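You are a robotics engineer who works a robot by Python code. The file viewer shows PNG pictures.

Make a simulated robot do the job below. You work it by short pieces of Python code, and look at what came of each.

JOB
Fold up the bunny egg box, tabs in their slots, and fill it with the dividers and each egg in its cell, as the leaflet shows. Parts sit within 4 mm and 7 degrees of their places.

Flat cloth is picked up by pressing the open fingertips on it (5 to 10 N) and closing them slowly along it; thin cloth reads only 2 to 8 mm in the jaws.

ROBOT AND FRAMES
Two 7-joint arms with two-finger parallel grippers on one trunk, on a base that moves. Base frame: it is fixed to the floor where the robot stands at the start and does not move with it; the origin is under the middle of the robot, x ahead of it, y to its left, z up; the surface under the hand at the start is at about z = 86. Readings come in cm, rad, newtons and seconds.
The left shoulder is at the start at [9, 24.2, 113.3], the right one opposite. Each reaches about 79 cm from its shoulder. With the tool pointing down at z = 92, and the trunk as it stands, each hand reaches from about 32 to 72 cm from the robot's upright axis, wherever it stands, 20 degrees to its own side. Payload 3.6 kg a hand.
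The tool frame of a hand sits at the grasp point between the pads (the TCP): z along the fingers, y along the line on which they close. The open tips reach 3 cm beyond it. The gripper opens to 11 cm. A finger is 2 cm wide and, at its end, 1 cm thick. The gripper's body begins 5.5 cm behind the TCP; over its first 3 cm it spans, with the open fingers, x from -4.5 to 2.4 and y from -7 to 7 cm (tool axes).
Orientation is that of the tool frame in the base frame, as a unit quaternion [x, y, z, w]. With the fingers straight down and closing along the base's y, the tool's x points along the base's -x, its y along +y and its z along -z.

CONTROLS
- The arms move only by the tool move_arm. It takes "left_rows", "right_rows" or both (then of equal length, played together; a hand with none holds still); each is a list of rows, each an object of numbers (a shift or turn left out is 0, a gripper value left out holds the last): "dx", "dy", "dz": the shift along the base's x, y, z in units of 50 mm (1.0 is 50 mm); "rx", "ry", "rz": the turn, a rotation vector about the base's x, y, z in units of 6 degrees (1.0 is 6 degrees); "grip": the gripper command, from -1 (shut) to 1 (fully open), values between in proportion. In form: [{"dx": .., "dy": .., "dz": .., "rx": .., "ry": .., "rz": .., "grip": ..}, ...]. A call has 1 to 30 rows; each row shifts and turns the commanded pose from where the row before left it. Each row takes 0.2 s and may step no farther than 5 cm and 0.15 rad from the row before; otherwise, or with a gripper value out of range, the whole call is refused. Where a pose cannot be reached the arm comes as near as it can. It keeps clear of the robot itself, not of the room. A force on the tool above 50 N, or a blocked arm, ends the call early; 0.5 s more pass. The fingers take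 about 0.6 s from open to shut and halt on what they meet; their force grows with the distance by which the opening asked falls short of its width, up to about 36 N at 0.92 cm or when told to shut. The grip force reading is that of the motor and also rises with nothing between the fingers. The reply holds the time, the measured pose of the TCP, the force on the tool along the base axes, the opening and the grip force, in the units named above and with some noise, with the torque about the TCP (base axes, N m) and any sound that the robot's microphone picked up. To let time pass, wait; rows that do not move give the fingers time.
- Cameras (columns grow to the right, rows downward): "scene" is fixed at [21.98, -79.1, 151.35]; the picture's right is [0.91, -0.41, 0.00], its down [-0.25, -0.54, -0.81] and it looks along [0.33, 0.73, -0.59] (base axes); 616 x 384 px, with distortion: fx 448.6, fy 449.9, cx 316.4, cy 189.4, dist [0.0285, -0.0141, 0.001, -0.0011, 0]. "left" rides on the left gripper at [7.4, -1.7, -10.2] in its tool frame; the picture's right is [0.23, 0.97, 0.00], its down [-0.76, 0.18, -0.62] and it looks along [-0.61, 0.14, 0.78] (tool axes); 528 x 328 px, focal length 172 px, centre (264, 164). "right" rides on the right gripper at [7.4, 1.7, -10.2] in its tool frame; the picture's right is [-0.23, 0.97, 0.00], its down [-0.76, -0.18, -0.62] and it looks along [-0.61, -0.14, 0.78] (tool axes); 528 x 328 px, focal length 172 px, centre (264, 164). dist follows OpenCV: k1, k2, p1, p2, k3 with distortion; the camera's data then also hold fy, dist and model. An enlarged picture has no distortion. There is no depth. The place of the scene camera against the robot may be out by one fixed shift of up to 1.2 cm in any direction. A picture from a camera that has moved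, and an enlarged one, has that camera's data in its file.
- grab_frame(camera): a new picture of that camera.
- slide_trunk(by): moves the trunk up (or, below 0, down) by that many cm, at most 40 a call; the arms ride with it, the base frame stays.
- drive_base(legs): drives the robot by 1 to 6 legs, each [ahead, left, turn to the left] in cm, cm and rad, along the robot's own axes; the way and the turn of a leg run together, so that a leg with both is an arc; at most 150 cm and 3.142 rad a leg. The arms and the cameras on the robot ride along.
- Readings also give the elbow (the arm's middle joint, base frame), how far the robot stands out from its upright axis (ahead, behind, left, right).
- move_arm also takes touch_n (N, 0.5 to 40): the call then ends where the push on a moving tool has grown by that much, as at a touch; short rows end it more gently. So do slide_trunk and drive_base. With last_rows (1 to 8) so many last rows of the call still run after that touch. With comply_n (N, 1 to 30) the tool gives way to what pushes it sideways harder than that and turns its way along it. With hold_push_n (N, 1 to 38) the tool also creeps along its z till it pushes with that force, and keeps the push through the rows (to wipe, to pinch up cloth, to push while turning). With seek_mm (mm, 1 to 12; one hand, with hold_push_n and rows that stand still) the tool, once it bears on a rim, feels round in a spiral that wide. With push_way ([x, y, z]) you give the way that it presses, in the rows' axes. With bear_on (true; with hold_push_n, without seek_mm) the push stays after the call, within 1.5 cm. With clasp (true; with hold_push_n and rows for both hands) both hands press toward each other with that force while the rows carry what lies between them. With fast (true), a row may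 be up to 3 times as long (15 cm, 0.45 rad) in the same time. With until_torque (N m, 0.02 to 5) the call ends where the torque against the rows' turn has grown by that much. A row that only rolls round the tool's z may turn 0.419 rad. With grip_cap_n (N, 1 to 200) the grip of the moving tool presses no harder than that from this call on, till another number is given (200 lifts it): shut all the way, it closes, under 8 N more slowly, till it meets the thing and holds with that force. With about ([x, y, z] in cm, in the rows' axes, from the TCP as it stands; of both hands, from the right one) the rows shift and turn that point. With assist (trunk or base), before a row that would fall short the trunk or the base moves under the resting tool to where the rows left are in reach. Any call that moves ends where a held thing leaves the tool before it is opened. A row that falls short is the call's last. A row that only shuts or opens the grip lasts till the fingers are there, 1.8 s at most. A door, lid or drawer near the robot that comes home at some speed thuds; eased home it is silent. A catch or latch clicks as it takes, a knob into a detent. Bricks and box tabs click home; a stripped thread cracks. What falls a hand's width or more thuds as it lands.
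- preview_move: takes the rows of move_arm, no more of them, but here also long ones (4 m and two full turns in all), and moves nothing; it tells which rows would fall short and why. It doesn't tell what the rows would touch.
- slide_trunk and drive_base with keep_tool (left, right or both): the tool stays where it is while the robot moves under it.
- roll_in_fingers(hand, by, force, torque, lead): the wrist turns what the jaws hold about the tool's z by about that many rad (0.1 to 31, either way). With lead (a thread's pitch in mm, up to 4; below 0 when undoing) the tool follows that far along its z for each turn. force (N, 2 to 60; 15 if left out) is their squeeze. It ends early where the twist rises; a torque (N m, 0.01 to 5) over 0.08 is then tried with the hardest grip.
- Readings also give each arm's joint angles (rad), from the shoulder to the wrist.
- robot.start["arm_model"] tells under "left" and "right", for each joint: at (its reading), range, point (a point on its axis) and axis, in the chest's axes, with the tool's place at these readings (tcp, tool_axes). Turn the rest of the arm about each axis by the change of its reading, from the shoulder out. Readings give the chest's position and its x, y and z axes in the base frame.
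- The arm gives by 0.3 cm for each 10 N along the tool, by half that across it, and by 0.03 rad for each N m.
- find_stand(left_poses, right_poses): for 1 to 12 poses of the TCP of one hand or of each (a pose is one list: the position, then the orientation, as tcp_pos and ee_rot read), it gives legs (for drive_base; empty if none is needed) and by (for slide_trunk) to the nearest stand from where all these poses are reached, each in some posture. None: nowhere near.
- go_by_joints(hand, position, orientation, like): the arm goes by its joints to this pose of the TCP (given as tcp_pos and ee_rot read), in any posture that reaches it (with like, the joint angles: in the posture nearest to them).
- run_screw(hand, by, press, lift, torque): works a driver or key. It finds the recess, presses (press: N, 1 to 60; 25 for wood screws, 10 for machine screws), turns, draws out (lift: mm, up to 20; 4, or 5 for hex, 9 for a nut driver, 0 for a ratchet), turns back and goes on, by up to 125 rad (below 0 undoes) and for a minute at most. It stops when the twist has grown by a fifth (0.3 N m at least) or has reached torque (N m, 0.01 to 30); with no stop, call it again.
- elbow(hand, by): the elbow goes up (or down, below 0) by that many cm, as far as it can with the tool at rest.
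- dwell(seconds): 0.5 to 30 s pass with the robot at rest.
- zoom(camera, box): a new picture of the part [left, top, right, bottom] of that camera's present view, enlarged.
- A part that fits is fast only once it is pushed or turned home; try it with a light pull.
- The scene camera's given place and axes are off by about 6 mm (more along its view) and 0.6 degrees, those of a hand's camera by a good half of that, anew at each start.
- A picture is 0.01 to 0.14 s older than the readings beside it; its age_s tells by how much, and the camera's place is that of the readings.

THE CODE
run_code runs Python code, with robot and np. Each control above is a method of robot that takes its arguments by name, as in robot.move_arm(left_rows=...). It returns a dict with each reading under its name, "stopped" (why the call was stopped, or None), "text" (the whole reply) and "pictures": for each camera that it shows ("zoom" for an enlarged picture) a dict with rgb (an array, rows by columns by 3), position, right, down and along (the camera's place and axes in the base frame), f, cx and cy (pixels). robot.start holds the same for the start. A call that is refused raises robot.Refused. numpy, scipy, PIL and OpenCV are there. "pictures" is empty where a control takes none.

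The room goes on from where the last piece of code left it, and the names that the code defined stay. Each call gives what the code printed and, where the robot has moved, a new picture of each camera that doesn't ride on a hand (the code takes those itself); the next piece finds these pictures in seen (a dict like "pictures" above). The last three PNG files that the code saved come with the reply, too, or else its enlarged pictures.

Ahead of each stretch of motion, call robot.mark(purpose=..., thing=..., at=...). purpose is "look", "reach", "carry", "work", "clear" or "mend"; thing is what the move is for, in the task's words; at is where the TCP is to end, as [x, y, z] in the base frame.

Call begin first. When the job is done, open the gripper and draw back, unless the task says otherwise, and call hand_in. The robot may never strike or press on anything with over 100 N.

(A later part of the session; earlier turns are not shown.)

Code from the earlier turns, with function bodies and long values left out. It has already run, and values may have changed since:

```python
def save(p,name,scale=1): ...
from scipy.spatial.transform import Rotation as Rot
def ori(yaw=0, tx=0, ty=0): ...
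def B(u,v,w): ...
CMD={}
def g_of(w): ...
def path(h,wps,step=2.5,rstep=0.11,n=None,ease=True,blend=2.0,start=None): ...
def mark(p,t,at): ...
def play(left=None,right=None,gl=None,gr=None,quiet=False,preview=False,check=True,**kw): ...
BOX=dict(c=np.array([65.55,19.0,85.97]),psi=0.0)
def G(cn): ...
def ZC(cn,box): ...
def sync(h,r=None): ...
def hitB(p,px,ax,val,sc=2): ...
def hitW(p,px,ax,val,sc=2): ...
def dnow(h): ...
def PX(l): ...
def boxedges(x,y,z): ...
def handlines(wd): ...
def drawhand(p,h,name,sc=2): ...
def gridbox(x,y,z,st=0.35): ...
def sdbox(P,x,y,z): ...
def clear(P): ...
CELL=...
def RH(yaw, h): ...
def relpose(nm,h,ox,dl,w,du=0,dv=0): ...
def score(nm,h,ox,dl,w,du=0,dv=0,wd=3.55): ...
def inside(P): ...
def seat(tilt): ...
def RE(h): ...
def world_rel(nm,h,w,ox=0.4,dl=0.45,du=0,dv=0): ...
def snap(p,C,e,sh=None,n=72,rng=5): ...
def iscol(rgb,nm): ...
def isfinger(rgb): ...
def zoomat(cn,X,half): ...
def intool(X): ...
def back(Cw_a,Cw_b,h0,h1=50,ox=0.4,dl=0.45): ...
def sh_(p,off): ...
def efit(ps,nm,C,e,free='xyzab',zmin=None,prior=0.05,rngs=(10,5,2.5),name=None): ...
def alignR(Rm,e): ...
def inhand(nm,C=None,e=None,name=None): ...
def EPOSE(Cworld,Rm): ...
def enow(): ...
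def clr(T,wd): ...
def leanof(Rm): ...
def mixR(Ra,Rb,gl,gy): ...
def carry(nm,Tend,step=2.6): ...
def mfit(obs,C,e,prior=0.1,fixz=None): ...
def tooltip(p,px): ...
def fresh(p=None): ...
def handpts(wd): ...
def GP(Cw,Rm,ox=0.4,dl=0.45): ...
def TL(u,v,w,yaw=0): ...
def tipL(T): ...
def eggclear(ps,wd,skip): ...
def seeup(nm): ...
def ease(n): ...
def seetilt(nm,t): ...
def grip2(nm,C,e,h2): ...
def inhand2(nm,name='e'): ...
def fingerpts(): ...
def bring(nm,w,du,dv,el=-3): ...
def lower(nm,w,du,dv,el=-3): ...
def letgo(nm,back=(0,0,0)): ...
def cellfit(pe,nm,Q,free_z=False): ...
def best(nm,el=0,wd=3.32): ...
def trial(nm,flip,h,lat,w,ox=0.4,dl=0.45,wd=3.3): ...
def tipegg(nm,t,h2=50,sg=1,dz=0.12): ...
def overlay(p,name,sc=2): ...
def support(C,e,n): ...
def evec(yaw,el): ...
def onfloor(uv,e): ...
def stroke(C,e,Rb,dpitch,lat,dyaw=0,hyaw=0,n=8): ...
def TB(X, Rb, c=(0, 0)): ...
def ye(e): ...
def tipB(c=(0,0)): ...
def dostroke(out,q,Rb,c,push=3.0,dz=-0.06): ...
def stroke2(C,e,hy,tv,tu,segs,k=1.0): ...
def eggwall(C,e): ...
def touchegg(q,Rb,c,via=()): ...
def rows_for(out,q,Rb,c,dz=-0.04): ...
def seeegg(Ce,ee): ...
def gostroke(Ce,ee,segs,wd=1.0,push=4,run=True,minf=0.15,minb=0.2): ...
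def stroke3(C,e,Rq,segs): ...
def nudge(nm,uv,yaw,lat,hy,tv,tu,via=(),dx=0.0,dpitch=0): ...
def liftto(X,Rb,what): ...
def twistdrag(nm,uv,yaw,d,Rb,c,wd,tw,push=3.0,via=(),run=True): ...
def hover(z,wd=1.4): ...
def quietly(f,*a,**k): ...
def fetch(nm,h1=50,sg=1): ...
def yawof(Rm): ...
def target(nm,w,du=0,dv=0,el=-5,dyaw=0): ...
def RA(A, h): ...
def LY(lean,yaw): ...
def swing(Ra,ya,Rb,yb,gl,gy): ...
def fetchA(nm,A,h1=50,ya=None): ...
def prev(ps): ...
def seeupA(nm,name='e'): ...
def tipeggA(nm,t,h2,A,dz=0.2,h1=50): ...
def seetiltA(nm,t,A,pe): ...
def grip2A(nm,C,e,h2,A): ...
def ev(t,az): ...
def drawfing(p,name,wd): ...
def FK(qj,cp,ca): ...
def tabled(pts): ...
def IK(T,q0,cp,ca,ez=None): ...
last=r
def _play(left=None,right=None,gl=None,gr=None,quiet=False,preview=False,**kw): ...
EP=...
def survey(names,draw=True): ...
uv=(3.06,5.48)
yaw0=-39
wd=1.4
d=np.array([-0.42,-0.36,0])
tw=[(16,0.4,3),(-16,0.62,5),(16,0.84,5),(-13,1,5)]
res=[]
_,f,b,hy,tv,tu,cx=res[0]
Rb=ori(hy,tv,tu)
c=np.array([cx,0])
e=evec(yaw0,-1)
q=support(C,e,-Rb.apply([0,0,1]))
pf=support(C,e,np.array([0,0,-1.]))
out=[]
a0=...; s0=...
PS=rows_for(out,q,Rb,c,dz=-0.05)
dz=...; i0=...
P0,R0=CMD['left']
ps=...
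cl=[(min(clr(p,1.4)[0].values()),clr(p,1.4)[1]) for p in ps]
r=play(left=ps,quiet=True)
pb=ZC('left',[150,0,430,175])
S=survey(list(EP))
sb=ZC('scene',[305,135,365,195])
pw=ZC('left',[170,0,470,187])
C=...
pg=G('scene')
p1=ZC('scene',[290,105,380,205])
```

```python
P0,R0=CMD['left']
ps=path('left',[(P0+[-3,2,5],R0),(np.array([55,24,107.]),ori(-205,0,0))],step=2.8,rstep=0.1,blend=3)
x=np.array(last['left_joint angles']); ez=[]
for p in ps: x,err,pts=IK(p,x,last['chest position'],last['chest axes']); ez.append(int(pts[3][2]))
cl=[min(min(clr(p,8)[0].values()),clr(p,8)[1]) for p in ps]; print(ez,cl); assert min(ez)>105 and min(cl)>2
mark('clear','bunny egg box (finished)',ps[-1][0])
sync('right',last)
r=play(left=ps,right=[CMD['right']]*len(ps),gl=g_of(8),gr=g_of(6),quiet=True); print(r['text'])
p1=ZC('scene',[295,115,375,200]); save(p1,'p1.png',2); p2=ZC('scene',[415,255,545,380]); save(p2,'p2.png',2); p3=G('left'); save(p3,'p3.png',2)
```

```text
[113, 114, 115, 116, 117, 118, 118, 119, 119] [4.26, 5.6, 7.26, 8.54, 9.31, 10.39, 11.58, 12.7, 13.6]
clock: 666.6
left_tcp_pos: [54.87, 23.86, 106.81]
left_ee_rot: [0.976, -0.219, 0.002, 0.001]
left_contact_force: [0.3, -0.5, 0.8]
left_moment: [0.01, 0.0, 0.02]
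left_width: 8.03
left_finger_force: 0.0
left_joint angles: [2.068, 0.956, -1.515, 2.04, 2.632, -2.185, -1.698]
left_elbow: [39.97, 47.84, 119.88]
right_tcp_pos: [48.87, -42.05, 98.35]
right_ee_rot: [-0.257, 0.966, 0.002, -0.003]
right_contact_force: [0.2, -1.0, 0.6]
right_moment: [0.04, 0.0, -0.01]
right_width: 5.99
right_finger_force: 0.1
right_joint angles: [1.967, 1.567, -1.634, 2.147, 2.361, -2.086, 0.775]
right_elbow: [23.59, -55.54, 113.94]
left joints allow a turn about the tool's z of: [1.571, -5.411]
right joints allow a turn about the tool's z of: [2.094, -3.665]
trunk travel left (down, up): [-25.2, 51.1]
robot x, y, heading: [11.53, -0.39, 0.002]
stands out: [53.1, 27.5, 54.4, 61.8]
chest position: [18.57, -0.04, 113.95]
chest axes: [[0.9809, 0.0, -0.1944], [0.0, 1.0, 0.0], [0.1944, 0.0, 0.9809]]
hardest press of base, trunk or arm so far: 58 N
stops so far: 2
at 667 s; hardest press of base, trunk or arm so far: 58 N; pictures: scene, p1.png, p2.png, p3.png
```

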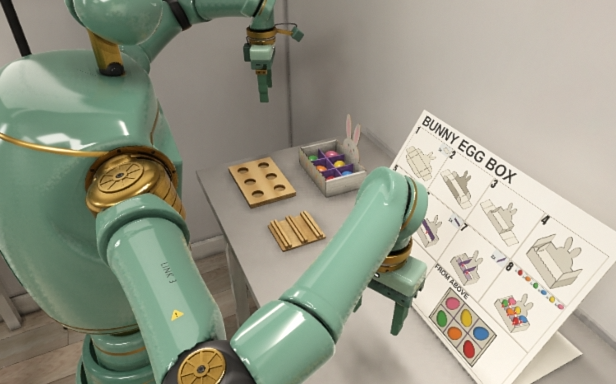

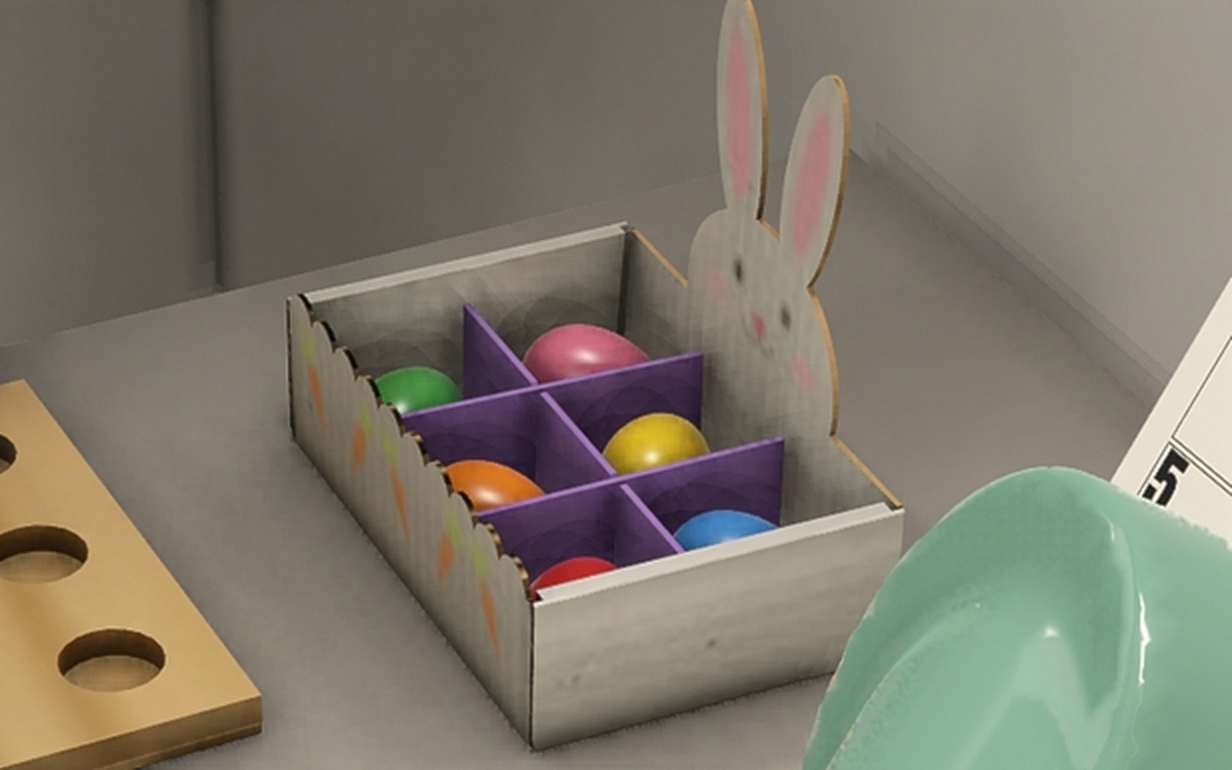

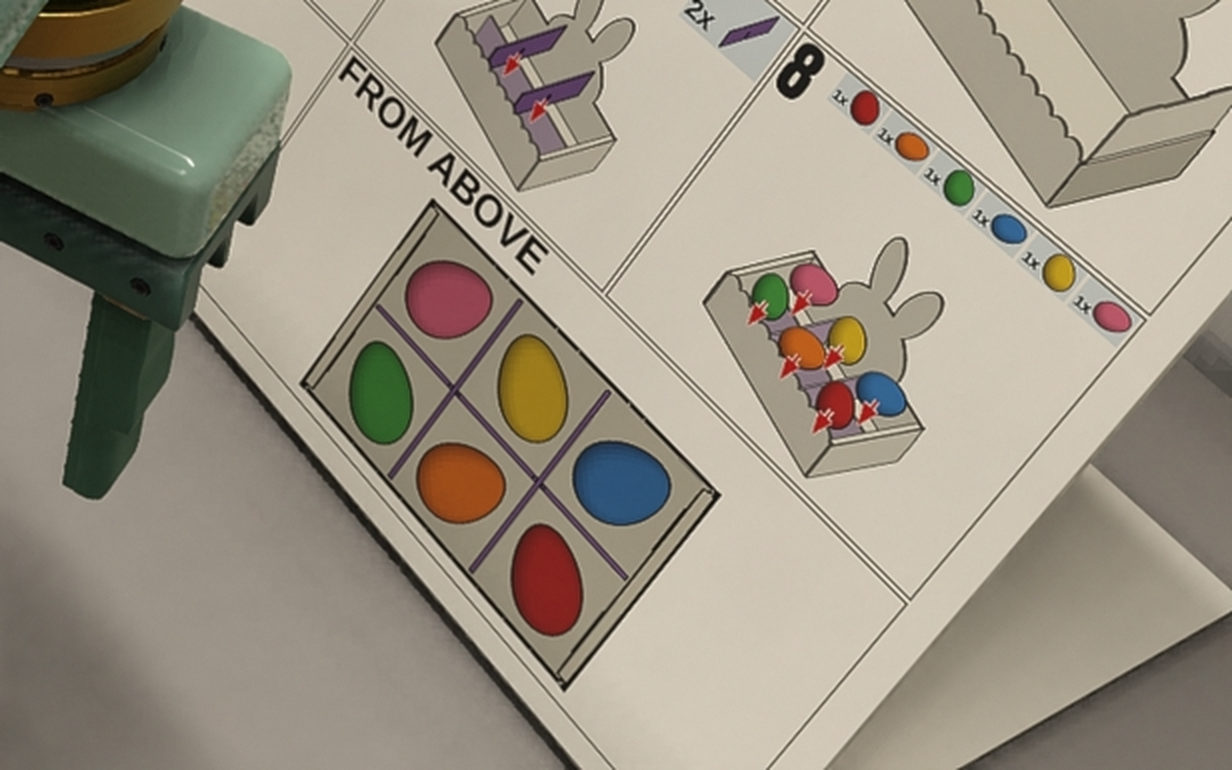

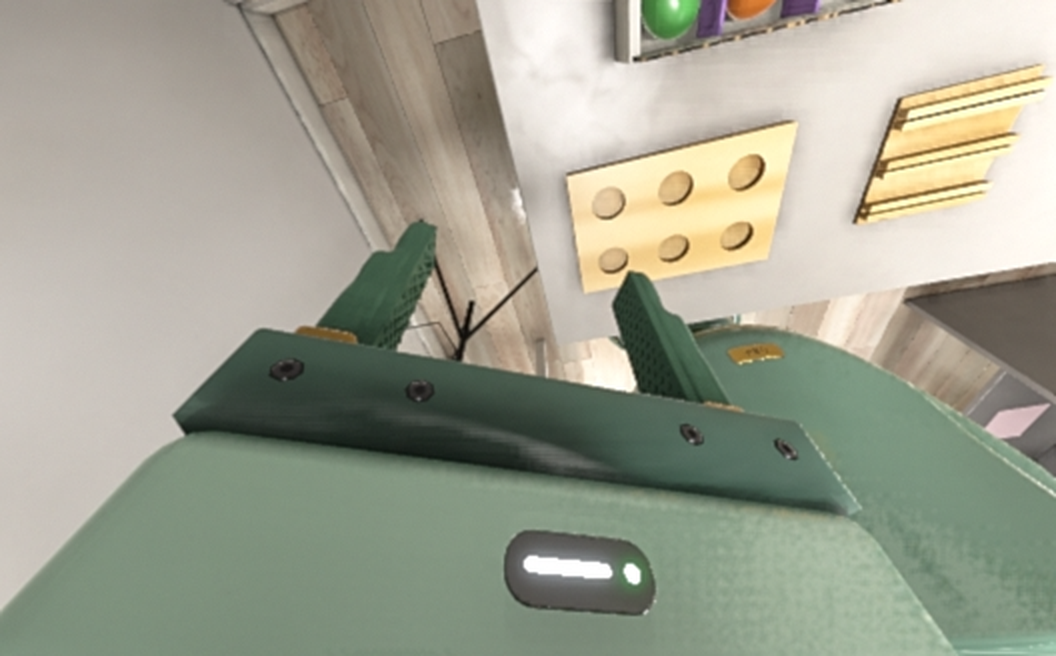

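Request:
hand_in()

```text
Handed in.
```

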